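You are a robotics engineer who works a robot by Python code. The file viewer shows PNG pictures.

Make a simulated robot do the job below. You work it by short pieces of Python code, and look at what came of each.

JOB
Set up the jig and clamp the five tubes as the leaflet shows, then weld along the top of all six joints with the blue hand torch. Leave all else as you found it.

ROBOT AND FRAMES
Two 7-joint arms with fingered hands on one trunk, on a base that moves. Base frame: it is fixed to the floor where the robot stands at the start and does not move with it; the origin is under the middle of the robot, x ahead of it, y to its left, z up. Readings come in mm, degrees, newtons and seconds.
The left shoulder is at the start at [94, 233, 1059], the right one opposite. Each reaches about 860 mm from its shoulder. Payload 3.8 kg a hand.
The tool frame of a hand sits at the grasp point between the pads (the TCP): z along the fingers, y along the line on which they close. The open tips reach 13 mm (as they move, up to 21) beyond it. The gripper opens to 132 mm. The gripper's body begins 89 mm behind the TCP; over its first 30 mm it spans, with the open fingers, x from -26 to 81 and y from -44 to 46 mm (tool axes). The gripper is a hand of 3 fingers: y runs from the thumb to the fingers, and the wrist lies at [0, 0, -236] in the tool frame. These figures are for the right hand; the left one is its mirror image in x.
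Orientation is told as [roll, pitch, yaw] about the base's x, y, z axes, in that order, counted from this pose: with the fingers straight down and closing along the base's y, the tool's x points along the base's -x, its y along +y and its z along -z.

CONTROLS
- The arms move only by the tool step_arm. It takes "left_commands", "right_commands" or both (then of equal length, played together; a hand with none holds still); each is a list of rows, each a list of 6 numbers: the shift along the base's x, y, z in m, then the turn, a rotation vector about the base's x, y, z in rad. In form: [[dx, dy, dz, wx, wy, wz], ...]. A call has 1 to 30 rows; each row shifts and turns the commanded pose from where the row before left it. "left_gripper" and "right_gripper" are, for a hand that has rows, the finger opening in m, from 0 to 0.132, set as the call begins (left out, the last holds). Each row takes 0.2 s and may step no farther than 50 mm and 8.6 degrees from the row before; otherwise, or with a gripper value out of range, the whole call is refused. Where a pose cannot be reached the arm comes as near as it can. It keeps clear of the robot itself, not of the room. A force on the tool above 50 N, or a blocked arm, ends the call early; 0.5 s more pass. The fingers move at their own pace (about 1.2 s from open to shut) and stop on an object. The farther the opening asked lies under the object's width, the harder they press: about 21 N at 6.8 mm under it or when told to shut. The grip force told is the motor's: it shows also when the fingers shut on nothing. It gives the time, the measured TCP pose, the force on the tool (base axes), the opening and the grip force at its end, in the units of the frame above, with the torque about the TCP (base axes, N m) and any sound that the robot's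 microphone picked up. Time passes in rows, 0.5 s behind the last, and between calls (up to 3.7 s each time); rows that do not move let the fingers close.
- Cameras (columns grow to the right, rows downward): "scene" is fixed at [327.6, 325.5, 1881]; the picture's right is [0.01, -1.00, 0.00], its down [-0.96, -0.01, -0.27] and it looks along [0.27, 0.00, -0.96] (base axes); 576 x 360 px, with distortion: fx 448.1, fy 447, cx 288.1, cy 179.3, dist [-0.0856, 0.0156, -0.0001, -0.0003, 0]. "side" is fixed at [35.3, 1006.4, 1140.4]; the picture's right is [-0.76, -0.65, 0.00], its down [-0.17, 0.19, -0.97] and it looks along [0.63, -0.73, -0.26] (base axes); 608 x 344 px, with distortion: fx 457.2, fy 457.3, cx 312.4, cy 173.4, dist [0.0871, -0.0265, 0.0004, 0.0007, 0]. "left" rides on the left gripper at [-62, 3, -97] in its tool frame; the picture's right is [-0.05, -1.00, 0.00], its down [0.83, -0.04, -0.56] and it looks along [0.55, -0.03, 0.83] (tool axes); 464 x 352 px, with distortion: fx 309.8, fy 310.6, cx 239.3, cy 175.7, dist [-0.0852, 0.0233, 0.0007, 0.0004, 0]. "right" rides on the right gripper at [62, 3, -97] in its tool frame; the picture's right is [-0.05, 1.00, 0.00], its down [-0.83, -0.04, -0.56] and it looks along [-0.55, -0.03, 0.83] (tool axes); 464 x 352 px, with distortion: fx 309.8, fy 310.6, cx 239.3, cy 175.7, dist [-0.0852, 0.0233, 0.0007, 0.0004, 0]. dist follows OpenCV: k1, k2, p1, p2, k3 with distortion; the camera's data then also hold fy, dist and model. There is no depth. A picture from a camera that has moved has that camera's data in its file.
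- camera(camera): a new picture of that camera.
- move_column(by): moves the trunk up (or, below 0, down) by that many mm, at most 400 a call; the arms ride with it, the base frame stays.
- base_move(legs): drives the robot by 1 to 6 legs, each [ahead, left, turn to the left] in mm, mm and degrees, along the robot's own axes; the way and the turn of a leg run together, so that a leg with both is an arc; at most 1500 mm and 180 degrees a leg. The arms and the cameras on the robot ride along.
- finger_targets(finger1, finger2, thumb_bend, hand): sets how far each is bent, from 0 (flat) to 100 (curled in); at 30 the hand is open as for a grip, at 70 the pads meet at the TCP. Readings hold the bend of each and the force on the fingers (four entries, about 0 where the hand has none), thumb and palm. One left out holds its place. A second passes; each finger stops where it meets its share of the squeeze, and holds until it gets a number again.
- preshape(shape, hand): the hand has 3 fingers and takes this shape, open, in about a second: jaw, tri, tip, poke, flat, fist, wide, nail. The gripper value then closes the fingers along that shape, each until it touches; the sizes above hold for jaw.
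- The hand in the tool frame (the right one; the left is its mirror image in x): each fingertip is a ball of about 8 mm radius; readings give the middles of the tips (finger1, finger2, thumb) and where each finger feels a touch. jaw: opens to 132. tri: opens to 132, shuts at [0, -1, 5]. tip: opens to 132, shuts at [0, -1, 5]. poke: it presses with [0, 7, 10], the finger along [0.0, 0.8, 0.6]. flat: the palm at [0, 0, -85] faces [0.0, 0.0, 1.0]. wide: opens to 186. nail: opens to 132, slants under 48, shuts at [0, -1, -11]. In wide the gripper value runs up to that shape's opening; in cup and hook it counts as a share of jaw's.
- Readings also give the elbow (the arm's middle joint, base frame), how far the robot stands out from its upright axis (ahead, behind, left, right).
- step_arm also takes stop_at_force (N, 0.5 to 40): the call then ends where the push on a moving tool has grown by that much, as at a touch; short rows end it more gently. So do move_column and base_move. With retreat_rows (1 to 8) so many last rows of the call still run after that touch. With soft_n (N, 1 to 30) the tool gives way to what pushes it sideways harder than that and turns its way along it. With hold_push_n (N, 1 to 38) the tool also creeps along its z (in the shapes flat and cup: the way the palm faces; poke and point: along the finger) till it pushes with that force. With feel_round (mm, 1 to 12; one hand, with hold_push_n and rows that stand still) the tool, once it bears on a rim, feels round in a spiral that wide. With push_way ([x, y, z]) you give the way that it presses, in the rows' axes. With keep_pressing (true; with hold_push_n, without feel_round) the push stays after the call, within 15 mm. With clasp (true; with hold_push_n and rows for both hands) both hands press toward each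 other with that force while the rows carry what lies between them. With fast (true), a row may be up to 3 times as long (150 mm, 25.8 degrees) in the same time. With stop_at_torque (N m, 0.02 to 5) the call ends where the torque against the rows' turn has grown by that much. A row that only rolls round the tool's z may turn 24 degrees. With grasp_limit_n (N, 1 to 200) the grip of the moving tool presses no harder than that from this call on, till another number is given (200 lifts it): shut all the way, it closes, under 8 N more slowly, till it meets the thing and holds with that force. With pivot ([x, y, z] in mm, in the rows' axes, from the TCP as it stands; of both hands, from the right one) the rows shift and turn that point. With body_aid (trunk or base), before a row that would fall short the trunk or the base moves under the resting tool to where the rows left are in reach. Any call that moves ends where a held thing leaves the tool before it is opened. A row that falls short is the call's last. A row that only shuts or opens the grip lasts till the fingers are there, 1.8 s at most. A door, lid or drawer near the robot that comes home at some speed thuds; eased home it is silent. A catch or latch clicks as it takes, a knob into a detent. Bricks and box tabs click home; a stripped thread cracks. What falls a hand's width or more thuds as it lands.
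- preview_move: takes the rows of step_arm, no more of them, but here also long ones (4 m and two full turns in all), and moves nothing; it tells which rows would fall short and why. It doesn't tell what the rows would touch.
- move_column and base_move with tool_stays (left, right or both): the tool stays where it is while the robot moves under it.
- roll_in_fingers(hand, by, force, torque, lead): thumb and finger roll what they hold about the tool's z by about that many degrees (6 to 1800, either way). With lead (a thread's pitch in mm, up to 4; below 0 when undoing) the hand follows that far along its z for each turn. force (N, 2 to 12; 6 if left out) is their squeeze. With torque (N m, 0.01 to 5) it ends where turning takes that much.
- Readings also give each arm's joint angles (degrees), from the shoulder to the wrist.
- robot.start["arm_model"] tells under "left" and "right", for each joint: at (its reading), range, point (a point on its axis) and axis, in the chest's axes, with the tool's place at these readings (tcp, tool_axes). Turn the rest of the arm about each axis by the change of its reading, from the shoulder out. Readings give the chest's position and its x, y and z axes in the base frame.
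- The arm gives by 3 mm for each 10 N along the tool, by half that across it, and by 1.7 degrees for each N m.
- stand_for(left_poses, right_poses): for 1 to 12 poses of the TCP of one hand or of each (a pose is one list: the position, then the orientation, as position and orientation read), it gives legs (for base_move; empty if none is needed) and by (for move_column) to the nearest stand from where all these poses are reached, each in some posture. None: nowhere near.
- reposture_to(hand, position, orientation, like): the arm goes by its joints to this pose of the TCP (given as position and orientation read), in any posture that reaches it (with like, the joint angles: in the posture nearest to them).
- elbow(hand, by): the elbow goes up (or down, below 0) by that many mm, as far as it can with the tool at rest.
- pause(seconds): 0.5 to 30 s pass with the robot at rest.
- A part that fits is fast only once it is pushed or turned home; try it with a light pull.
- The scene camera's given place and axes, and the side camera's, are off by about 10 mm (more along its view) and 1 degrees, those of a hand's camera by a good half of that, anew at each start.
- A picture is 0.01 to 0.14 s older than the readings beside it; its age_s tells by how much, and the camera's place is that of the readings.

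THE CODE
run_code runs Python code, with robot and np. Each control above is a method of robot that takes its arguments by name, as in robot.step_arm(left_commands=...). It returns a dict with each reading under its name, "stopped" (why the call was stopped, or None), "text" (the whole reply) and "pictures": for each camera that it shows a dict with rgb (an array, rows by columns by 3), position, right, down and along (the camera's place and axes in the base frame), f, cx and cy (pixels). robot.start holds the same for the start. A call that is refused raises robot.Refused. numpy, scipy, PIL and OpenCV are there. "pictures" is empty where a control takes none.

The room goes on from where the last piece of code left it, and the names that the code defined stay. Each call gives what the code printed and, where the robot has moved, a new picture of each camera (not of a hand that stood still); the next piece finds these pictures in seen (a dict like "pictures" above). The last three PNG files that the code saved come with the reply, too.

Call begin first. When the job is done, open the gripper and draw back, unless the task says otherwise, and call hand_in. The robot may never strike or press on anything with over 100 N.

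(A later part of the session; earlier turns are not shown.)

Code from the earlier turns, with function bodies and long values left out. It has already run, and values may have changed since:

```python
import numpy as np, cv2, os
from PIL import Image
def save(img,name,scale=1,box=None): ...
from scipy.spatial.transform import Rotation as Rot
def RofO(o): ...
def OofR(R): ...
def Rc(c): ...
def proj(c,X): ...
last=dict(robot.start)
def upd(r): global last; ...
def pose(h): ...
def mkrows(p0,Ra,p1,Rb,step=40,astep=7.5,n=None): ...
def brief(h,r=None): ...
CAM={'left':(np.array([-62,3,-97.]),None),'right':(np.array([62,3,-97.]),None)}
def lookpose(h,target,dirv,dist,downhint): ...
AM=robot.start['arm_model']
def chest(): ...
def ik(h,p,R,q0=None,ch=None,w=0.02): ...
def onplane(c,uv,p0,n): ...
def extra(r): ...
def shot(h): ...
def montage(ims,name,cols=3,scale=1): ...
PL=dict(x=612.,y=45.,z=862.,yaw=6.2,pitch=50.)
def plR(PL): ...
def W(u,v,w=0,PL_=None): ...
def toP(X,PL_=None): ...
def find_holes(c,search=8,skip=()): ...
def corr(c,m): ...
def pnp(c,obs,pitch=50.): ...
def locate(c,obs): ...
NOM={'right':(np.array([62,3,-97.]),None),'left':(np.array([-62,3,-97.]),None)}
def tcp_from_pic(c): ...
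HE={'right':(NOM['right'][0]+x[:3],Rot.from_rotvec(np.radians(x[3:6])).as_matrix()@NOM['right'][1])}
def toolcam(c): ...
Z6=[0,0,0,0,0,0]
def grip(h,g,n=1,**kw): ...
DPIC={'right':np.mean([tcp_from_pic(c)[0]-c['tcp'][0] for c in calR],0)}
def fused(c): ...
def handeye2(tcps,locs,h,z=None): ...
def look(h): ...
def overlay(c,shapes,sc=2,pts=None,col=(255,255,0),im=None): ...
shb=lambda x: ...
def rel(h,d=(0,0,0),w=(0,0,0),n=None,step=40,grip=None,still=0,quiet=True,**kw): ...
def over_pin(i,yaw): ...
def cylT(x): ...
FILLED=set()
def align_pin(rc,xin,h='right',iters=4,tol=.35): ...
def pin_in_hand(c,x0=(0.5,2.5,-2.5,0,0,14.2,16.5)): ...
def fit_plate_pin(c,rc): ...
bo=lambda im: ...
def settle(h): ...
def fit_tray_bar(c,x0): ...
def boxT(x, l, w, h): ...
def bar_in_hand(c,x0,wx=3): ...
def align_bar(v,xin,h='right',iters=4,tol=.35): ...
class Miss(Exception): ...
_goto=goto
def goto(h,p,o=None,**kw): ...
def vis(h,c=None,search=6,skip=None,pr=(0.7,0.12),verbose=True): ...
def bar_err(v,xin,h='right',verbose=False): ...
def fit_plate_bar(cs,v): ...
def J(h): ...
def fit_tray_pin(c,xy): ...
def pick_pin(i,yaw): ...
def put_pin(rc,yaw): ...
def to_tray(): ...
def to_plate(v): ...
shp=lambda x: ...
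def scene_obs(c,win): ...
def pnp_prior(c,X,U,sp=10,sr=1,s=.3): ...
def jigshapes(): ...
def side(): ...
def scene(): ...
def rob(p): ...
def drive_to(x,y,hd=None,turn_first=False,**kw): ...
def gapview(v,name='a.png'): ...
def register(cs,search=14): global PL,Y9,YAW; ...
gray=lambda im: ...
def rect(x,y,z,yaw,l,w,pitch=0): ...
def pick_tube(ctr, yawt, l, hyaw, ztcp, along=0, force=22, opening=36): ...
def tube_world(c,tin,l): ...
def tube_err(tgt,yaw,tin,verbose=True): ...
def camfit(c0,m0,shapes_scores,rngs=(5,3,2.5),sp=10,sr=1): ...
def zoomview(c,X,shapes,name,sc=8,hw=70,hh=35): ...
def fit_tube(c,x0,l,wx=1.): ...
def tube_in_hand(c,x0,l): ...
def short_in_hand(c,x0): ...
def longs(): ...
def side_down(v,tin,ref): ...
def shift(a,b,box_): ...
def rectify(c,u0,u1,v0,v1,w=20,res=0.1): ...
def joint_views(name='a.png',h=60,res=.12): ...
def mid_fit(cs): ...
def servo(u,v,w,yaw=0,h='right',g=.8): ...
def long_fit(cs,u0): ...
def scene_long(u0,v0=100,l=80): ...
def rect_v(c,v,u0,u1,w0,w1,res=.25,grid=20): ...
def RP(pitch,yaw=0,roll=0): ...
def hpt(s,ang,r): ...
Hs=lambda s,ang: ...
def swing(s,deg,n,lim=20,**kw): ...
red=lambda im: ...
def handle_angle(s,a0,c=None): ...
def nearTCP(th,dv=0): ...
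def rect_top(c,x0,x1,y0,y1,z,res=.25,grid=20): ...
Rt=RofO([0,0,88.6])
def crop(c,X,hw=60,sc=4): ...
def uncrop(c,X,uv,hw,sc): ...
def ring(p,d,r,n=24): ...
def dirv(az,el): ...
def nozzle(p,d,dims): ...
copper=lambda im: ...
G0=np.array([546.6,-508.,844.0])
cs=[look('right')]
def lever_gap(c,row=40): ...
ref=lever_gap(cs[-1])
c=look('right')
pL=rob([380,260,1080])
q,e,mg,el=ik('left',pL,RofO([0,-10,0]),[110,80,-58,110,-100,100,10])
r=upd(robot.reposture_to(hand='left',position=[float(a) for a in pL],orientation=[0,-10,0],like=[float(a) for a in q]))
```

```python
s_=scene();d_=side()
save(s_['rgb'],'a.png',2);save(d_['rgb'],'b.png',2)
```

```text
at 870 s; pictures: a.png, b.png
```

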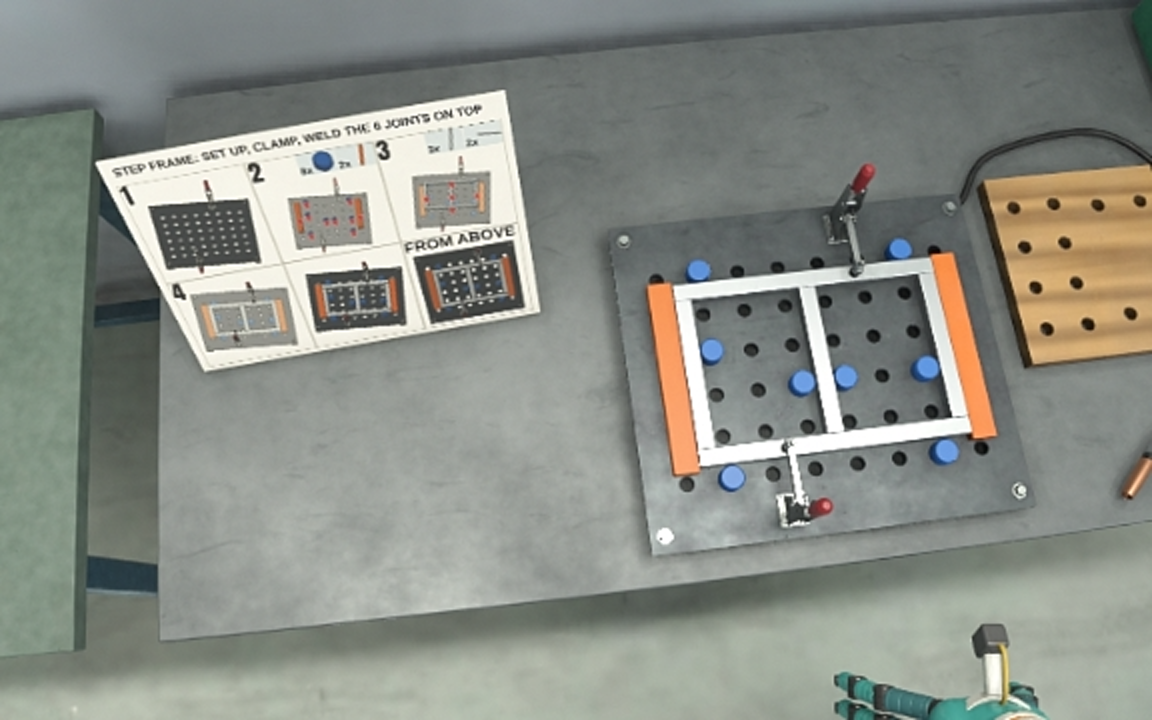

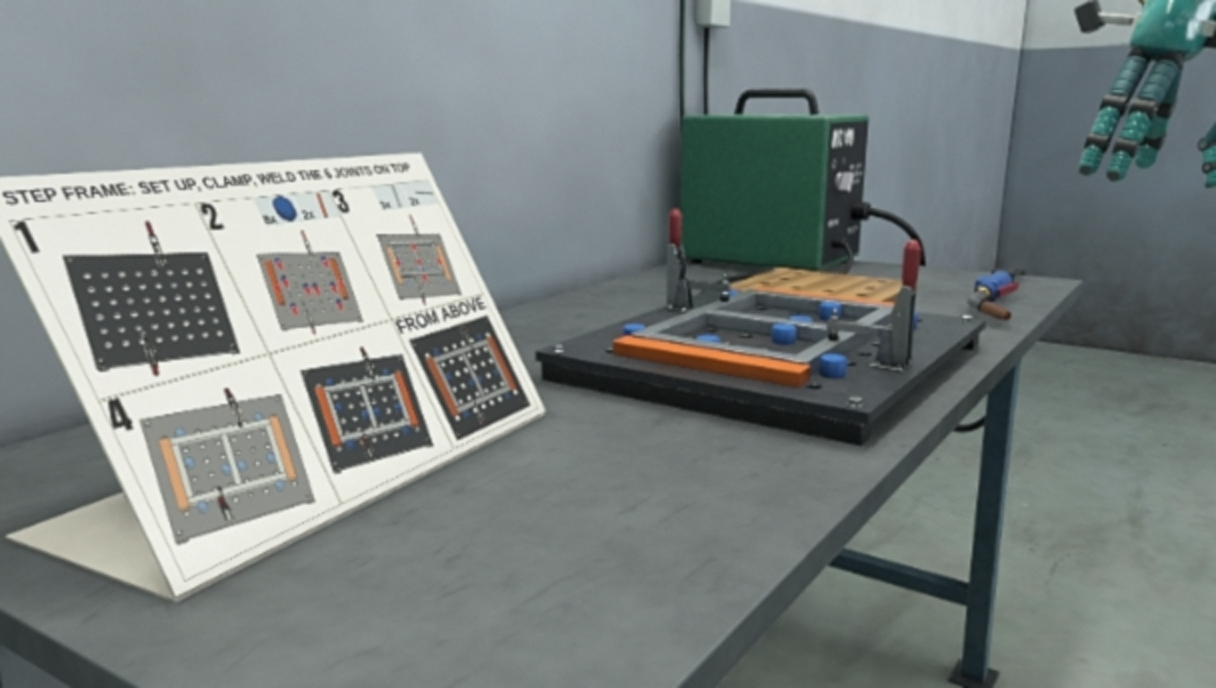

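```python
drive_to(100,-150,-15)
print(pose('left')[0],last['left_orientation'],pose('right')[0],last['right_orientation'])
c=shot('left'); save(c['rgb'],'a.png',2)
print(CAM['left'])
print(len(find_holes(c,8,FILLED)))
```

```text
base [104.5, -149.4, -15.1] None 
[ 535.7    3.  1080.4] [0.1, -10.0, -14.6] [ 381.7 -576.9 1017.9] [-0.3, -0.1, 37.7]
(array([-62.2 ,   4.53, -97.21]), array([[-0.05, -1.  ,  0.  ],
       [ 0.83, -0.04, -0.56],
       [ 0.55, -0.03,  0.83]]))
9
at 873 s; pictures: scene, right, left, side, a.png
```

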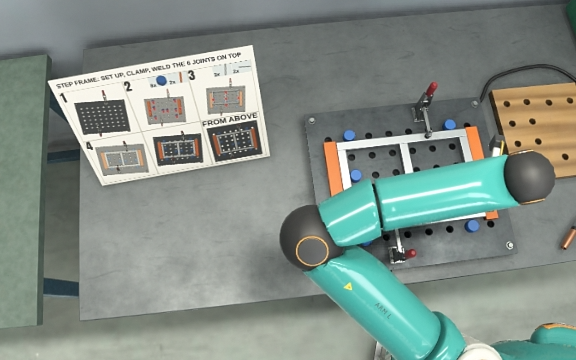

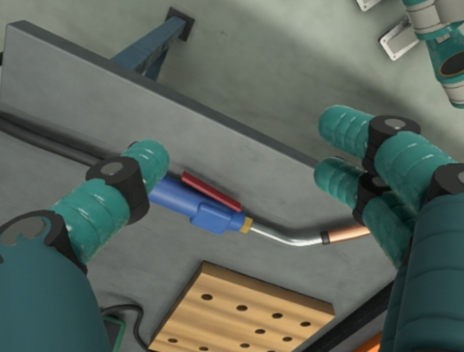

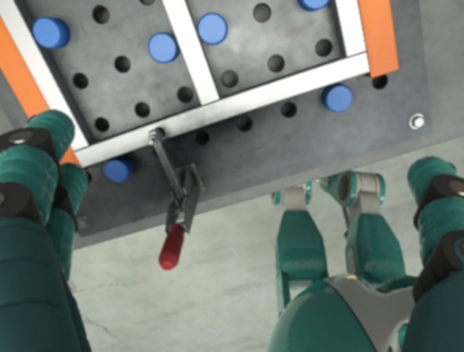

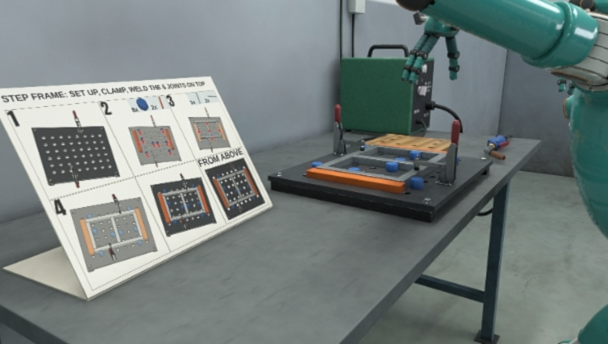

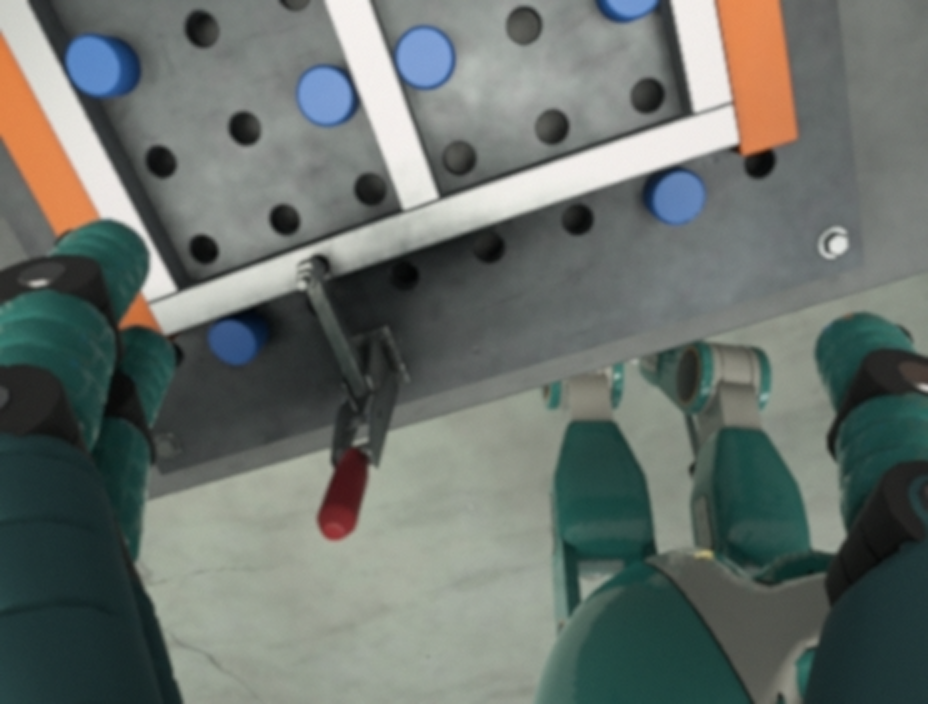

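```python
cands=[]
tg=W(0,0,0)
specs=[((0.0,0,-1),0,300),((0.25,0,-1),0,310),((0.25,-0.3,-1),-30,320),((0,-0.35,-1),-60,320),((-0.15,-0.3,-1),-85,310),((0.1,0.0,-1),-85,290),((0.1,0.25,-1),-40,320),((0.1,0.2,-1),20,320),((0.3,-0.1,-1),45,330),((-0.15,-0.1,-1),10,300)]
q=None
for d,yw,dist in specs:
    dn=-dirv(yw,0)
    p,R=lookpose('left',tg,d,dist,dn)
    q,e,mg,el=ik('left',p,R,q)
    tips=np.array([[0,75,5],[0,-75,5]])@R.T+p
    print(np.round(p),np.round(OofR(R)),round(e,1),round(mg),np.round(q),np.round(el),np.round(tips[:,2]))
    cands.append((p,R))
```

```text
[ 622.   45. 1042.] [  2. -34.  -4.] 0.0 7 [ 81. 100. -37. 137. -99.  87. -16.] [ 400.  328. 1205.] [1040. 1036.]
[ 575.   45. 1047.] [  3. -48.  -4.] 24.6 0 [ -50.  113.   90.  144. -111.   82.   -4.] [ 362.  333. 1236.] [1046. 1041.]
[ 574.  101. 1049.] [ -9. -54. -25.] 0.0 3 [-23.  71.  65. 141. -91.  59. -71.] [ 211.  396. 1074.] [1039. 1053.]
[ 620.  112. 1052.] [-12. -50. -53.] 0.0 35 [  -3.   81.   45.  109.  -59.   72. -119.] [ 295.  385. 1085.] [1039. 1059.]
[ 647.  100. 1043.] [-12. -49. -78.] 0.0 25 [  33.   86.    9.   87.  -48.   90. -145.] [ 382.  350. 1100.] [1030. 1050.]
[ 602.   44. 1031.] [  9. -34. -92.] 0.0 29 [  19.   93.   21.  115.  -63.   76. -132.] [ 356.  363. 1137.] [1037. 1018.]
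[ 601.   -5. 1055.] [ 18. -27. -51.] 0.0 13 [-15. 120.  56. 131. -88.  68. -56.] [ 372.  308. 1270.] [1071. 1030.]
[ 603.    6. 1057.] [ 14. -42.   8.] 0.0 6 [-26. 141.  66. 130. -96.  93.  17.] [ 425.  211. 1314.] [1068. 1040.]
[ 561.   67. 1063.] [-18. -41.  55.] 0.1 1 [ -9. 128.  53. 143. -95.  94.  50.] [ 376.  279. 1303.] [1041. 1077.]
[ 650.   64. 1039.] [ -3. -25.   9.] 0.0 25 [-12. 122.  45. 118. -84.  72. -18.] [ 375.  303. 1274.] [1031. 1038.]
at 873 s; pictures: none, as the robot has not moved
```

```python
LS=[]
settle('left');LS.append(shot('left'))
for i in [9,0,7,6,5,4,3]:
    p,R=cands[i];p=p+[0,0,8]
    r=_goto('left',p,R,quiet=True)
    settle('left');LS.append(shot('left'))
    print(i,r['stopped'],r['miss'],last['left_joint angles'],last['left_elbow'])
    if r['miss'] or r['stopped']: break
montage([c['rgb'] for c in LS],'a.png',cols=3)
```

```text
9 None False [108.1, 100.8, -68.1, 124.1, -90.3, 84.3, -17.1] [401.7, 319.0, 1229.1]
0 None False [108.2, 103.0, -66.3, 137.1, -98.4, 82.5, -15.0] [390.4, 325.1, 1230.8]
7 None False [120.3, 77.5, -75.3, 137.1, -102.4, 112.7, 18.2] [488.5, 222.8, 1247.1]
6 None False [119.5, 101.3, -73.5, 137.7, -91.2, 77.3, -55.2] [398.4, 317.9, 1238.4]
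5 None False [110.4, 114.8, -82.0, 117.7, -50.6, 62.1, -142.9] [334.8, 352.0, 1226.7]
4 None False [104.6, 108.9, -88.5, 89.2, -23.2, 76.3, -165.0] [366.5, 341.7, 1219.0]
3 None False [108.1, 126.6, -90.8, 111.9, -30.8, 54.0, -142.4] [268.3, 365.4, 1227.4]
at 885 s; pictures: scene, left, side, a.png
```

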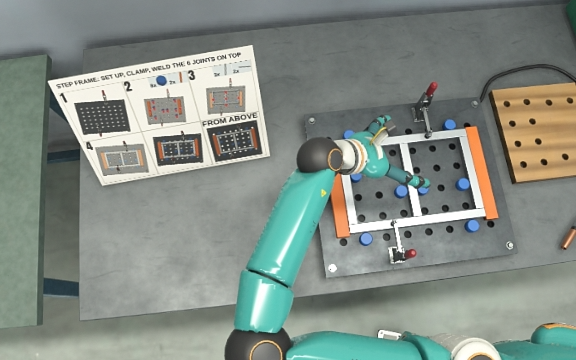

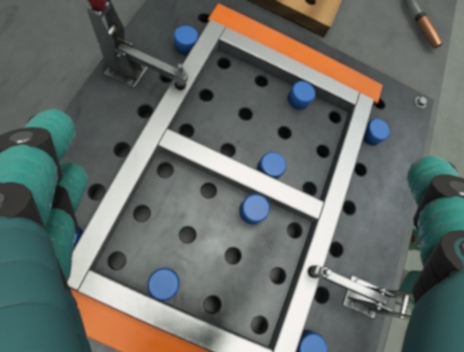

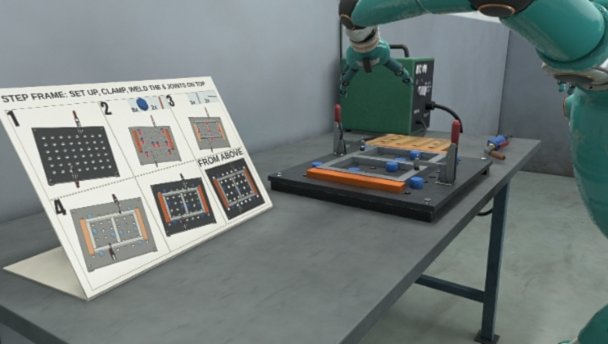

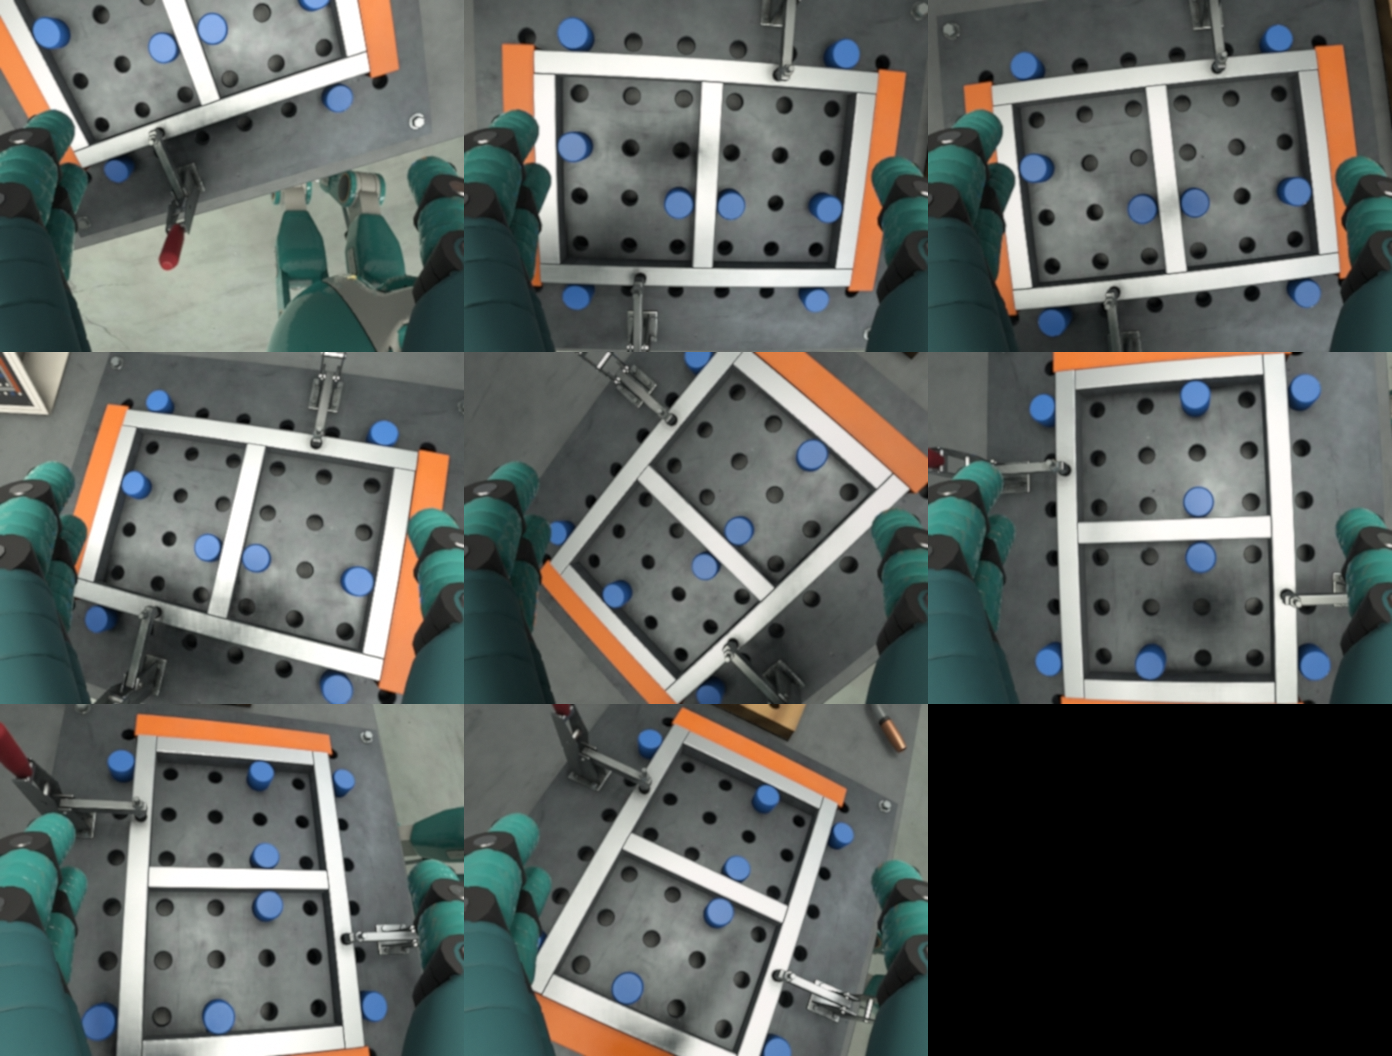

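```python
Ms=[Rc(c)@c['tcp'][1] for c in LS]
Mm=np.mean(Ms,0);u,s,vt=np.linalg.svd(Mm);Mm=u@vt
print(np.round(Mm,4))
NOM['left']=(np.array([-62.,3,-97]),Mm)
dp=np.array([tcp_from_pic(c)[0]-c['tcp'][0] for c in LS]);print(dp.round(2))
DPIC['left']=dp.mean(0);print(DPIC)
locs=[];tc=[]
for c in LS:
    obs=find_holes(c,10,FILLED)
    m,e=pnp(c,obs)
    obs=find_holes(corr(c,m),4,FILLED)
    l=locate(c,obs);print(len(obs),np.round(m,2),round(l[2],3))
    if len(obs)>=8: locs.append(l);tc.append(fused(c))
x,res,sd=handeye2(tc,locs,'left',z=857.76)
np.set_printoptions(precision=2,suppress=True)
print(x,'\n',sd,'\n',res)
```

```text
[[-0.05 -1.   -0.  ]
 [ 0.83 -0.04 -0.56]
 [ 0.55 -0.03  0.83]]
[[ 0.62 -1.59 -0.95]
 [ 1.99  1.03  0.51]
 [ 2.02 -0.35 -1.53]
 [ 0.67 -0.9  -0.68]
 [ 2.77 -0.46  1.52]
 [ 0.96  0.26 -1.2 ]
 [ 1.43 -0.4   0.42]
 [ 0.69 -0.49 -2.34]]
{'right': array([ 1.34, -0.26,  0.41]), 'left': array([ 1.39, -0.36, -0.53])}
9 [-3.41  1.36 -3.96 -0.32  0.08  0.51] 0.055
19 [-1.43  2.99 -3.8  -0.75 -0.02  0.64] 0.159
23 [-1.08 -0.11 -4.82 -0.16  0.09  0.6 ] 0.112
20 [-4.07 -3.94 -4.06  0.14 -0.03  0.52] 0.225
22 [-4.59 -0.68 -3.45 -0.16 -0.37  0.62] 0.204
18 [-4.27 -0.46 -4.88 -0.14 -0.1   0.63] 0.174
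23 [ 0.59 -1.87 -4.12 -0.07  0.54  0.4 ] 0.164
24 [-0.48 -2.41 -5.45 -0.06  0.3   0.51] 0.144
[ -0.83   2.39  -0.07  -0.18   0.06   0.13 618.8   46.6  854.51   6.67] 
 [0.68 0.51 0.75 0.06 0.06 0.2  0.48 0.47 0.87 0.19] 
 [[-0.75  0.9  -0.26  1.02 -1.12 -0.33]
 [-1.13 -0.96  0.29  0.85 -2.    0.47]
 [-0.27 -1.36 -0.06 -0.2   0.01  0.01]
 [ 1.02  1.21  0.12 -1.3   1.21 -0.21]
 [ 1.32  0.27  0.25 -1.66  1.29  0.37]
 [ 0.74  0.7   0.22 -0.54  0.49  0.03]
 [-0.75 -0.36  0.55  1.39 -1.38 -0.37]
 [-0.19 -0.4   0.48  0.89 -0.18  0.04]]
at 885 s; pictures: none, as the robot has not moved
```

```python
HE['left']=(NOM['left'][0]+x[:3],Rot.from_rotvec(np.radians(x[3:6])).as_matrix()@NOM['left'][1])
xL=x.copy()
grip('left',13,n=6)
c=look('left');t=toolcam(c)
print(last['left_fingertips'],last['left_bend'])
# torch in left tool frame: x=a (toward nozzle), y=+-b, z=-c
pts=[]
for sg in (1,-1):
    for k in (0,8,35,60):
        pts.append([142.7-35-k*np.cos(np.radians(44.5)),sg*(71.3-k*np.sin(np.radians(44.5))),3])
im=overlay(t,[ring(np.array(p),np.array([0,0,1.]),.1) for p in last['left_fingertips']],2,pts=np.array(pts+last['left_fingertips']))
Image.fromarray(im).save('a.png')
print(proj(t,np.array(pts)))
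```

```text
[[-11.7, 14.6, 4.7], [11.7, 14.3, 5.3], [0.0, -16.1, 4.2]] [66.0, 66.0, 66.0]
Traceback (most recent call last):
  File "code118", line 12, in <module>
    im=overlay(t,[ring(np.array(p),np.array([0,0,1.]),.1) for p in last['left_fingertips']],2,pts=np.array(pts+last['left_fingertips']))
  File "code26", line 59, in overlay
    p,_=hull_samples(hull(c,X),c['f'],3);p=p[np.abs(p).max(1)<1]
        ~~~~~~~~~~~~^^^^^^^^^^^^^^^^^^^^
  File "code26", line 16, in hull_samples
    return np.vstack(pts),np.vstack(nr)
           ~~~~~~~~~^^^^^
ValueError: need at least one array to concatenate
at 889 s; pictures: scene, left, side
```

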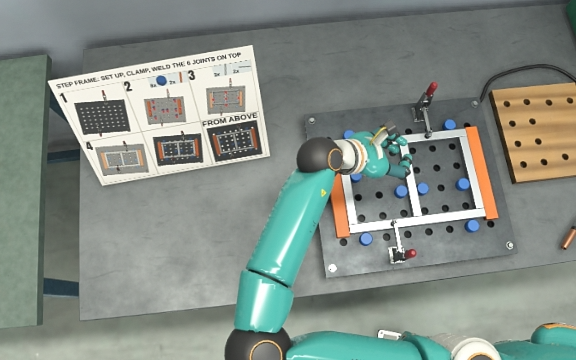

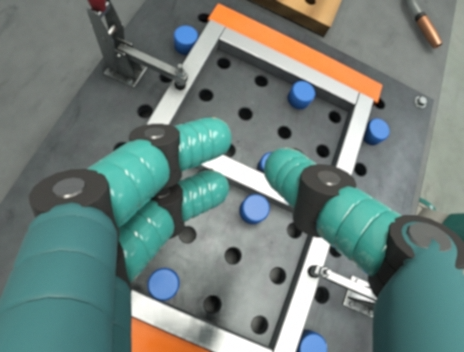

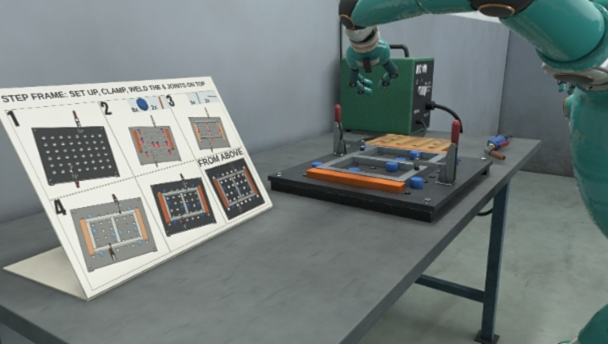

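```python
im=overlay(t,[],2,pts=np.array(pts+last['left_fingertips']))
Image.fromarray(im).save('a.png')
print(proj(t,np.array(pts)))
```

```text
[[111.75 318.97]
 [119.47 313.98]
 [148.07 295.45]
 [178.58 275.58]
 [352.77 326.8 ]
 [346.11 321.43]
 [321.34 301.4 ]
 [294.7  279.76]]
at 889 s; pictures: a.png
```

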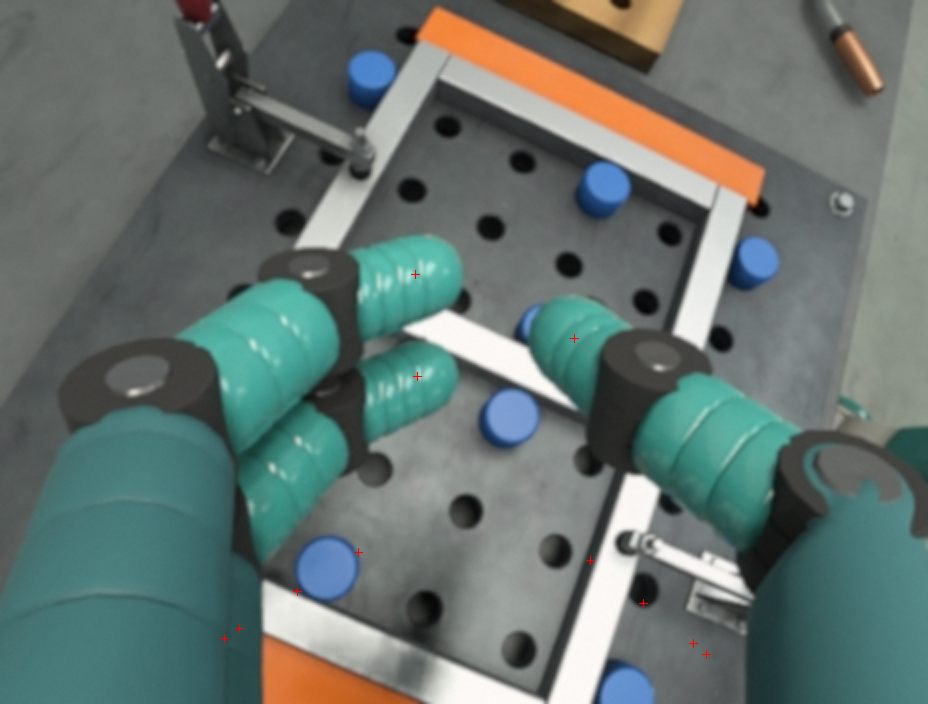

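```python
print(np.array(AM['left']['range']).tolist(),np.array(AM['right']['range']).tolist())
for uv in [(657,400),(860,520)]: print(onplane(t,np.array(uv)/2,np.zeros(3),np.array([1.,0,0])))
def Rx(a): return Rot.from_euler('x',a,degrees=True).as_matrix()
def Ry(a): return Rot.from_euler('y',a,degrees=True).as_matrix()
def Rz(a): return Rot.from_euler('z',a,degrees=True).as_matrix()
T0=np.array([[0,1,0],[-1,0,0],[0,0,1.]]).T
TIP=np.array([142.7,71.3,0])
GH={'left':(np.array([35,0,4.5]),np.diag([1.,-1,-1])),'right':(np.array([-109,0,3.]),np.diag([-1.,1,-1]))}
def TR(th,ph,ps): return Rz(ps)@Ry(-(90-ph))@T0@Rz(th)     # in plate frame
def seg(a,b,r,n=6): return [np.r_[np.array(a,float)+(np.array(b,float)-a)*k/(n-1),r] for k in range(n)]
def handsph(h,half,f2=0):
    m=1 if h=='right' else -1;S=[]
    for x_,sg,ex in ((12*m,1,0),(-12*m,1,f2),(0,-1,0)):
        y=half+8+ex
        S+=seg((x_,sg*y,4.5),(x_,sg*(y+18),-14),10,3)+seg((x_,sg*(y+18),-14),(x_,sg*(y*.6+42),-42),13,3)+seg((x_,sg*(y*.6+42),-42),(x_,sg*32,-90),15,4)
    for y in(-20,0,20): S+=seg((0,y,-105),(0,y,-135),30,2)
    S+=seg((0,0,-150),(0,0,-215),45,4)+[np.r_[0,0,-236,55],np.r_[66*m,3,-105,24],np.r_[40*m,3,-125,18]]
    return np.array(S)
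HS={'left':handsph('left',6.5),'right':handsph('right',17.5,20)}
nd=np.array([np.cos(np.radians(44.5)),np.sin(np.radians(44.5)),0])
TS=np.array(seg(TIP-nd*16,TIP-nd*100,8.7,9)+seg((70,0,0),(-12,0,0),7,8)+seg((-25,0,0),(-185,0,0),20,10)+seg((-185,0,0),(-300,0,0),9,8))
OB=[]
for sg in(1,-1):
    OB+=seg((sg*179,-sg*60,90),(sg*179,-sg*60,135),11,6)+seg((sg*175,-sg*60,15),(sg*175,-sg*60,75),22,5)+seg((sg*165,-sg*60,48),(sg*100,-sg*60,48),9,8)+seg((sg*100,-sg*60,28),(sg*100,-sg*60,62),9,4)
OB=np.array(OB)
def hp(h,o,R): return o+R@GH[h][0],R@GH[h][1]
def clr(o,R):
    out=[]
    for h in('left','right','t'):
        if h=='t': X=TS[:,:3]@R.T+o;r=TS[:,3]
        else: p,Rh=hp(h,o,R);X=HS[h][:,:3]@Rh.T+p;r=HS[h][:,3]
        out.append((np.linalg.norm(X[:,None]-OB[None,:,:3],axis=2)-r[:,None]-OB[None,:,3]).min())
    return np.round(out)
SEAM=[(u,v) for u in(-88.6,89.8) for v in(150,0,-150)]
for th,ph,ps in[(45,0,0),(45,15,0),(35,10,0),(55,10,0),(45,10,-20),(55,10,-20),(45,10,20),(55,15,0)]:
    R=TR(th,ph,ps);n=R@nd
    print((th,ph,ps),'tilt',round(np.degrees(np.arccos(-n[2])),1),[np.min([clr(np.array([u,v+dv,22])-R@TIP,R) for dv in(-10,10)],0).astype(int).tolist() for u,v in SEAM])
```

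```text
[[-66.0, 170.0], [-23.0, 147.0], [-147.0, 147.0], [2.0, 144.0], [-164.0, 164.0], [-115.0, 115.0], [-172.0, 172.0]] [[-66.0, 170.0], [-23.0, 147.0], [-147.0, 147.0], [2.0, 144.0], [-164.0, 164.0], [-115.0, 115.0], [-172.0, 172.0]]
[  0.   -28.07 -14.69]
[ -0.   -51.16 -40.38]
(45, 0, 0) tilt 0.5 [[3, 66, 63], [27, 165, 34], [165, 297, 183], [-3, 56, 129], [16, 120, 33], [105, 227, 63]]
(45, 15, 0) tilt 15.0 [[8, 94, 64], [38, 175, 35], [177, 281, 172], [47, 69, 101], [40, 92, 32], [82, 206, 63]]
(35, 10, 0) tilt 14.5 [[-18, 77, 57], [54, 189, 37], [197, 309, 183], [12, 55, 76], [35, 113, 24], [108, 237, 66]]
(55, 10, 0) tilt 13.8 [[23, 95, 66], [17, 152, 29], [148, 271, 173], [43, 108, 145], [29, 96, 35], [73, 188, 55]]
(45, 10, -20) tilt 10.0 [[25, 59, 62], [7, 144, 35], [132, 260, 181], [85, 95, 125], [13, 123, 30], [92, 227, 64]]
(55, 10, -20) tilt 13.8 [[42, 73, 65], [-3, 131, 33], [111, 234, 172], [107, 127, 147], [21, 122, 34], [71, 199, 58]]
(45, 10, 20) tilt 10.0 [[-18, 97, 64], [56, 170, 33], [180, 257, 177], [27, 59, 114], [36, 73, 34], [83, 191, 60]]
(55, 15, 0) tilt 17.7 [[28, 107, 66], [23, 158, 31], [152, 262, 166], [61, 98, 138], [47, 86, 35], [65, 181, 55]]
at 889 s; pictures: none, as the robot has not moved
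```

```python
def chest_at(u,v,hd,dz=0):
    X,Y,H=last['robot x, y, heading'];c,C=chest()
    cl=Rz(-H)@(c-[X,Y,0]);Cl=Rz(-H)@C;b=W(u,v,0);b[2]=dz
    return b+Rz(hd+PL['yaw'])@cl,Rz(hd+PL['yaw'])@Cl
O0=toP([544,-452,840]);print(O0)
def wp(h,o,R):
    p,Rh=hp(h,o,R);return W(*p),plR(PL)@Rh
from scipy.spatial.transform import Slerp
RW=TR(52,10,0)
for ub in(-620,-680):
    ch=chest_at(ub,-500,0)
    print('stand',ub)
    for h in('left','right'):
        q=[108,100,-68,124,-50,80,-100] if h=='left' else [108,100,-68,124,80,-80,-90]
        sl=Slerp([0,1],Rot.from_matrix([T0,RW]))
        for k,(o,R) in enumerate([(O0,T0),(O0+[0,0,150],T0)]+[(O0+[30*f,0,150+150*f],sl(f).as_matrix()) for f in(.25,.5,.75,1)]):
            q,e,mg,el=ik(h,*wp(h,o,R),q,ch);print(' ',h,k,round(e,1),round(mg),np.round(q),np.round(toP(el)))
        for (u,v) in SEAM[::3]:
            o=np.array([u,v,22])-RW@TIP
            q,e,mg,el=ik(h,*wp(h,o,RW),q,chest_at(ub,v-60,0));print('   weld',h,u,round(e,1),round(mg),np.round(q),np.round(toP(el)))
```

```text
[-137.27 -485.15  -17.76]
stand -620
  left 0 0.0 42 [ 111.   44.  -92.   96.  -85.   73. -105.] [-240. -182.  307.]
  left 1 0.0 32 [ 128.   49.  -90.   95.  -68.   83. -110.] [-263. -180.  401.]
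  left 2 0.0 30 [126.  58. -82. 114. -87.  76. -84.] [-283. -131.  401.]
  left 3 0.0 15 [ 126.   61.  -81.  129. -110.   77.  -56.] [-293. -116.  405.]
  left 4 0.0 6 [ 134.   56.  -91.  138. -132.   85.  -26.] [-291. -147.  432.]
  left 5 0.0 7 [ 148.   42. -110.  137. -142.   98.    6.] [-300. -236.  485.]
   weld left -88.6 0.0 9 [ 140.   31. -128.  128. -155.   94.   20.] [-267.  308.  436.]
   weld left 89.8 0.0 1 [ 128.   35. -122.   92. -163.   66.    2.] [-243.  344.  375.]
  right 0 0.0 40 [ 107.   52.  -89.  101.   93.  -75. -108.] [-252. -859.  299.]
  right 1 0.0 31 [ 124.   56.  -88.  100.  109.  -84. -112.] [-273. -860.  391.]
  right 2 0.0 29 [ 134.   56.  -90.  107.   96.  -86. -113.] [-287. -844.  434.]
  right 3 0.0 26 [ 140.   55.  -89.  114.   81.  -89. -114.] [-300. -835.  462.]
  right 4 0.0 21 [ 144.   55.  -89.  123.   64.  -93. -118.] [-310. -833.  477.]
  right 5 0.0 13 [ 144.   57.  -90.  131.   44.  -94. -125.] [-315. -843.  477.]
   weld right -88.6 0.0 17 [ 134.   49. -101.  127.   28.  -93. -114.] [-271. -220.  428.]
   weld right 89.8 0.0 43 [ 124.   43.  -98.   88.   23.  -65. -129.] [-246. -202.  375.]
stand -680
  left 0 0.0 40 [ 110.   39.  -91.   80.  -82.   75. -117.] [-294. -206.  297.]
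  left 1 0.0 31 [ 127.   43.  -92.   79.  -68.   84. -121.] [-313. -209.  391.]
  left 2 0.0 40 [124.  55. -83. 101. -87.  75. -94.] [-332. -146.  392.]
  left 3 0.0 26 [ 123.   59.  -81.  118. -111.   72.  -66.] [-344. -122.  392.]
  left 4 0.0 17 [ 128.   57.  -90.  127. -135.   79.  -35.] [-343. -138.  409.]
  left 5 0.0 15 [ 141.   45. -109.  127. -149.   90.   -3.] [-345. -211.  457.]
   weld left -88.6 0.0 4 [ 135.   36. -125.  118. -160.   85.   11.] [-316.  340.  413.]
   weld left 89.8 0.0 3 [ 124.   31. -122.   75. -161.   54.   -1.] [-296.  326.  350.]
  right 0 0.0 39 [ 107.   47.  -88.   85.   95.  -76. -119.] [-302. -834.  290.]
  right 1 0.0 29 [ 123.   51.  -89.   84.  109.  -86. -122.] [-318. -832.  381.]
  right 2 0.0 30 [ 132.   51.  -90.   93.   95.  -85. -122.] [-333. -825.  422.]
  right 3 0.0 29 [ 137.   52.  -90.  102.   78.  -86. -123.] [-346. -824.  446.]
  right 4 0.0 28 [ 139.   54.  -90.  112.   60.  -87. -125.] [-355. -830.  457.]
  right 5 0.0 23 [ 139.   57.  -90.  121.   39.  -87. -131.] [-361. -846.  455.]
   weld right -88.6 0.0 29 [ 128.   49.  -98.  115.   24.  -84. -122.] [-321. -228.  400.]
   weld right 89.8 0.0 40 [ 124.   37. -101.   70.   26.  -53. -132.] [-298. -168.  363.]
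at 889 s; pictures: none, as the robot has not moved
```

```python
p,R=rob([430,200,1120]),RofO([0,-10,-15-60])
goto('left',p,R,grip=70)
goto('right',pose('right')[0]+[0,0,60])
b=W(-670,-500);drive_to(b[0],b[1],PL['yaw'],turn_first=False)
print(pose('left')[0],pose('right')[0])
def both(pl,Rl,pr,Rr,step=40,astep=7.5,still=0,preview=False,n=None,**kw):
    a=pose('left');b=pose('right')
    n=n or max(len(mkrows(*a,pl,Rl,step,astep)),len(mkrows(*b,pr,Rr,step,astep)))
    L=mkrows(*a,pl,Rl,n=n)+[Z6]*still;Rr_=mkrows(*b,pr,Rr,n=n)+[Z6]*still
    if preview: print(robot.preview_move(left_commands=L,right_commands=Rr_)['text']);return
    r=upd(robot.step_arm(left_commands=L,right_commands=Rr_,**kw))
    e=[np.linalg.norm(pose('left')[0]-pl),np.linalg.norm(pose('right')[0]-pr)]
    print('err',np.round(e,1),r['stopped'],extra(r));return r
o=O0+[0,0,200]
both(*wp('left',o,T0),*wp('right',o,T0),preview=True)
```

```text
left p [571.5, -70.0, 1119.4] o [-0.1, -10.0, -74.9] F [-0.2, 0.7, -0.8] M [-0.01, 0.02, -0.01] gap 69.3 gf 0.1 stop None t 891.1
right p [381.4, -575.3, 1079.0] o [-0.1, -0.2, 37.6] F [0.1, -0.2, 0.0] M [-0.01, -0.03, 0.04] gap 59.2 gf 0.0 stop None t 892.0
base [17.4, -531.5, 7.8] None 
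[ 421.8 -277.9 1119. ] [ 441.7 -816.7 1079.2]
every row is in reach
left fingertips at the last pose, as now bent (base frame): [[583.0, -423.0, 1040.0], [580.0, -399.0, 1040.0], [495.0, -422.0, 1041.0]]
right fingertips at the last pose, as now bent (base frame): [[522.0, -577.0, 1038.0], [518.0, -554.0, 1038.0], [596.0, -556.0, 1039.0]]
at 897 s; pictures: scene, right, left, side
```

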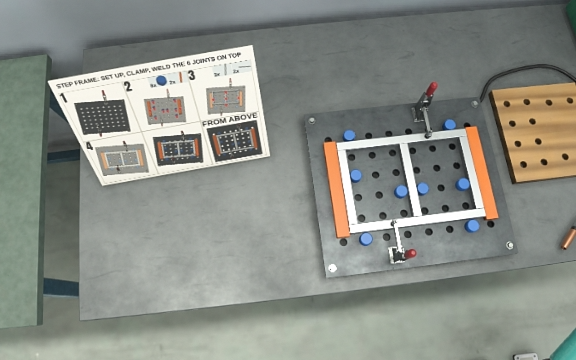

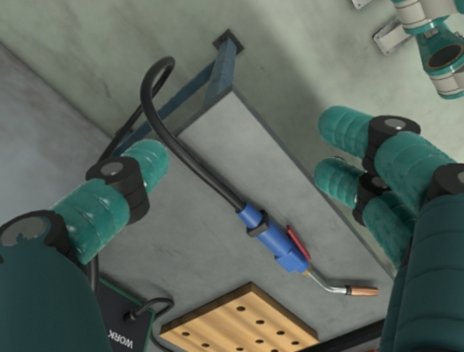

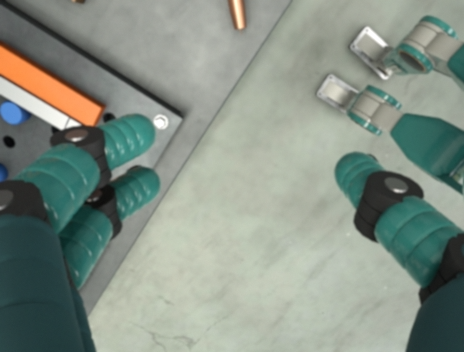

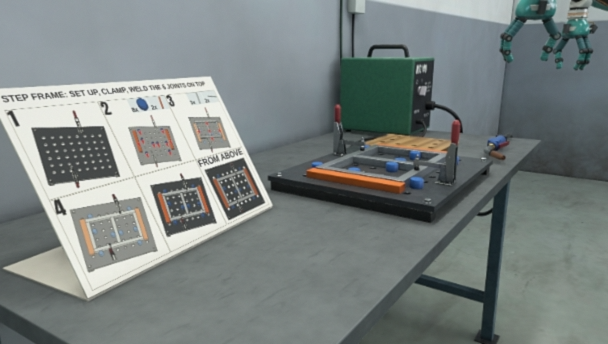

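```python
both(*wp('left',o,T0),*wp('right',o,T0),still=1)
print(last['left_joint angles'],last['right_joint angles'],last['left_elbow'],last['right_elbow'])
def path(o0,Ra,o1,Rb,n,start=None,G=None):
    # rows for both hands moving rigidly with the torch frame (plate coords)
    sl=Slerp([0,1],Rot.from_matrix([Ra,Rb]));rows={'left':[],'right':[]}
    for h in rows:
        prv=wp(h,o0,Ra)
        for k in range(1,n+1):
            f=k/n;nx=wp(h,o0+(np.array(o1)-o0)*f,sl(f).as_matrix())
            rows[h]+=mkrows(*prv,*nx,n=1);prv=nx
    return rows
o1=np.array([-90,-480,210.])
rw=path(o,T0,o1,RW,16)
print(robot.preview_move(left_commands=rw['left'],right_commands=rw['right'])['text'])
cl=look('left');cr=look('right')
montage([cl['rgb'],cr['rgb']],'a.png',2,1.5)
```

```text
err [1.2 1.1] None 
[121.5, 42.8, -73.5, 78.4, -75.4, 98.6, -116.6] [116.0, 50.9, -67.8, 84.9, 101.6, -101.9, -117.6] [352.2, -191.4, 1227.0] [429.3, -819.8, 1208.8]
every row is in reach
left fingertips at the last pose, as now bent (base frame): [[585.0, -392.0, 1076.0], [580.0, -378.0, 1058.0], [581.0, -455.0, 1015.0]]
right fingertips at the last pose, as now bent (base frame): [[617.0, -543.0, 1139.0], [612.0, -529.0, 1120.0], [615.0, -475.0, 1176.0]]
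at 899 s; pictures: scene, right, left, side, a.png
```

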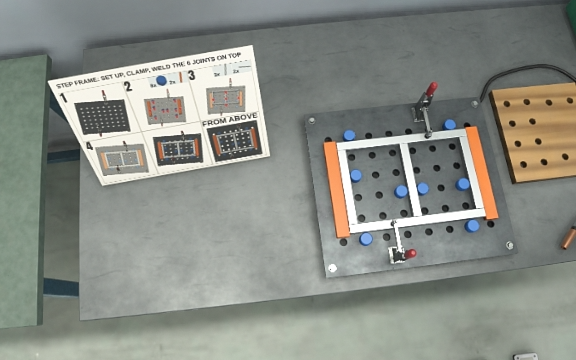

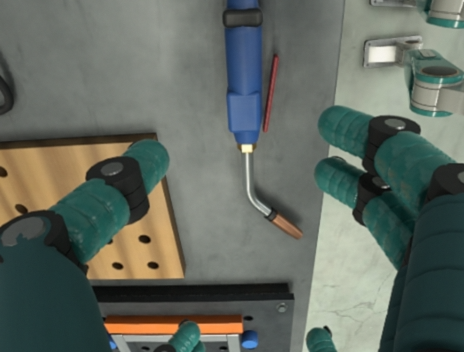

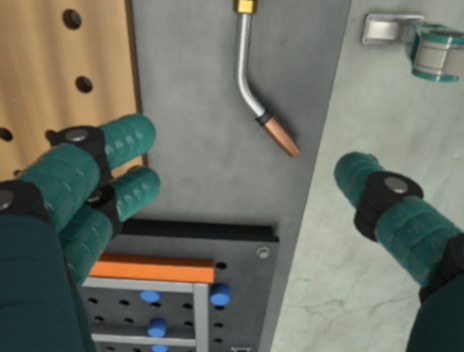

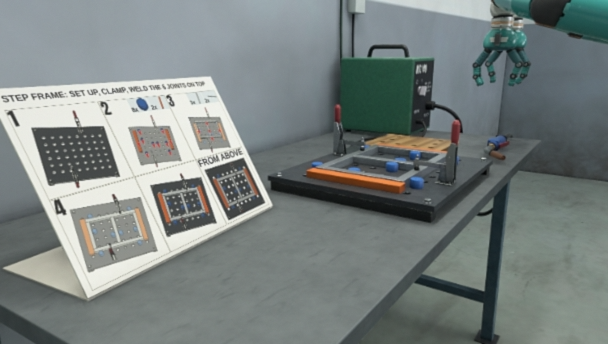

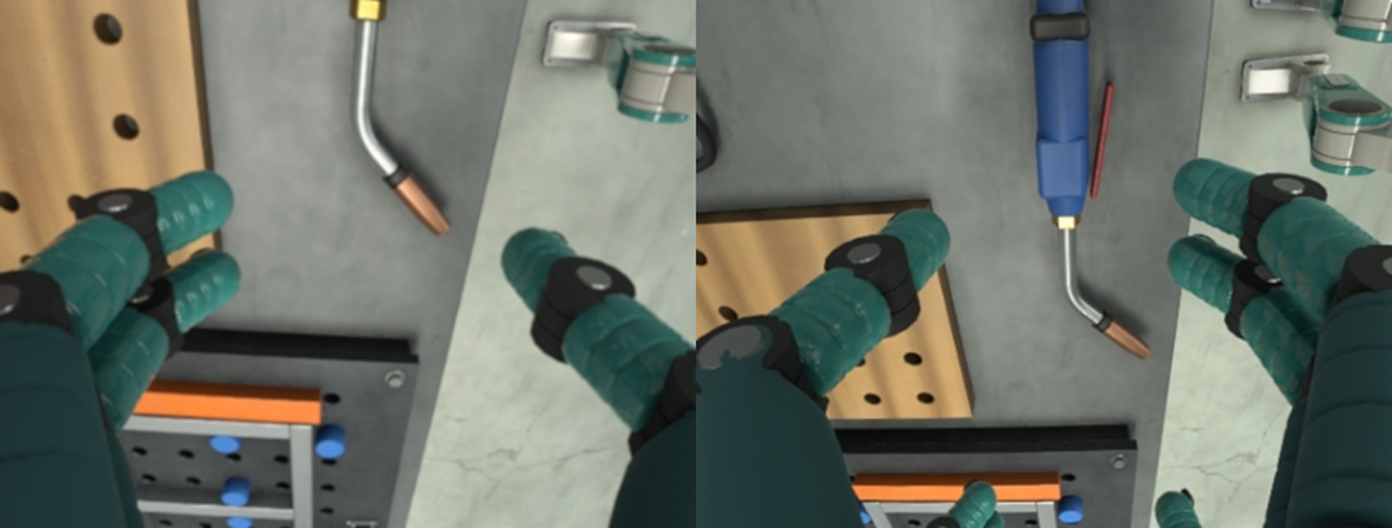

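```python
def relerr():
    (pl,Rl),(pr,Rr)=pose('left'),pose('right')
    Tl=Rl@GH['left'][1].T;Tr=Rr@GH['right'][1].T
    return (Tl.T@(pr-pl)-(GH['right'][0]-GH['left'][0])).round(1),np.degrees(Rot.from_matrix(Tl.T@Tr).as_rotvec()).round(2)
print(relerr())
for k in range(0,16,4):
    r=upd(robot.step_arm(left_commands=rw['left'][k:k+4],right_commands=rw['right'][k:k+4]))
    print(r['time_s'],r['stopped'],extra(r),relerr(),last['left_joint angles'],last['right_joint angles'],last['chest position'])
```

```text
(array([-0.9, -0.9, -0.4]), array([-0.2, -0.1, -0.3]))
901.2 None  (array([-2. , -0.1,  0.2]), array([-0.12, -0.12,  0.06])) [119.3, 53.6, -72.2, 101.6, -89.3, 83.4, -94.0] [120.7, 50.7, -70.5, 93.6, 86.5, -99.9, -121.9] [44.3, -527.0, 1124.0]
902.5 None  (array([ 0.5, -0.3, -3.6]), array([-0.  , -0.41, -0.29])) [115.8, 58.1, -74.1, 119.2, -114.5, 76.8, -65.9] [123.9, 51.6, -74.9, 104.7, 69.9, -96.3, -123.9] [44.9, -527.1, 1126.5]
903.8 None  (array([-1.8,  0.9, -0.8]), array([ 0.04, -0.06,  0.05])) [113.9, 55.1, -77.5, 129.0, -142.5, 86.5, -40.5] [128.9, 53.1, -79.9, 115.6, 52.4, -95.3, -126.1] [48.5, -526.9, 1116.0]
905.5 None  (array([-0.6,  0.8, -0.5]), array([-0.33, -0.26, -0.24])) [121.2, 44.5, -99.4, 126.6, -163.7, 99.0, -10.6] [128.3, 54.6, -88.0, 124.8, 28.7, -92.2, -127.5] [46.5, -527.5, 1120.5]
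at 906 s; pictures: scene, right, left, side
```

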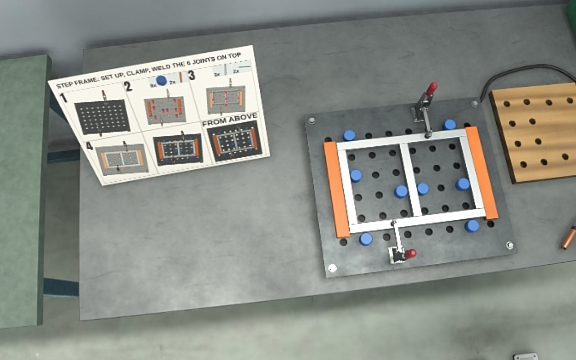

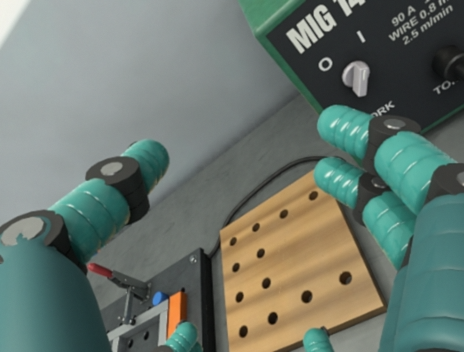

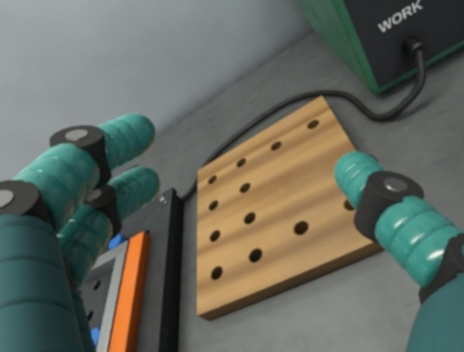

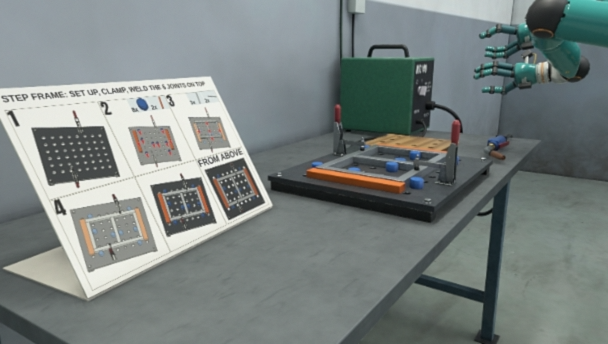

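```python
print(last['left_elbow'],last['right_elbow'])
r=upd(robot.elbow(hand='left',by=-220));print(r['stopped'],extra(r),last['left_joint angles'],last['left_elbow'],relerr())
rb=path(o1,RW,o,T0,16)
for k in range(0,16,4):
    r=upd(robot.step_arm(left_commands=rb['left'][k:k+4],right_commands=rb['right'][k:k+4]))
    print(r['time_s'],r['stopped'],extra(r),relerr(),last['left_joint angles'],last['left_elbow'],last['right_joint angles'],last['chest position'])
```

```text
[355.5, -176.2, 1204.9] [413.3, -826.6, 1257.8]
None left hand out of reach, approached as far as the arm can: row 1 [121.2, 44.5, -99.4, 126.6, -163.7, 99.0, -10.6] [355.5, -176.2, 1204.9] (array([-0.7,  0.5, -0.3]), array([-0.06, -0.18, -0.16]))
907.2 None  (array([-0.2,  0.8, -0.9]), array([ 0.18, -0.13,  0.1 ])) [127.3, 55.7, -94.5, 128.8, -140.7, 78.1, -30.1] [317.7, -132.1, 1249.6] [127.8, 52.9, -80.1, 115.5, 51.8, -94.9, -126.0] [46.5, -527.4, 1120.5]
908.5 None  (array([-1.1,  0.4, -0. ]), array([ 0.3 , -0.08, -0.06])) [132.9, 60.0, -93.2, 119.3, -109.1, 64.7, -61.3] [293.4, -118.8, 1278.4] [125.2, 51.7, -74.4, 104.4, 70.7, -97.5, -124.3] [45.0, -526.9, 1122.0]
909.9 None  (array([-1.5, -1.8,  0.1]), array([-0.12, -0.03,  0.09])) [133.0, 55.5, -90.0, 101.7, -80.7, 72.1, -94.9] [308.4, -143.5, 1281.3] [121.1, 51.2, -69.8, 94.1, 86.5, -100.4, -121.9] [44.8, -526.9, 1122.1]
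911.7 None  (array([-2.4, -2.3,  0.8]), array([-0.4,  0. ,  0.2])) [131.0, 44.3, -88.2, 78.6, -65.5, 90.6, -119.7] [341.8, -193.0, 1267.3] [115.8, 50.7, -66.0, 84.8, 101.0, -103.4, -117.4] [44.9, -526.9, 1122.1]
at 912 s; pictures: scene, right, left, side
```

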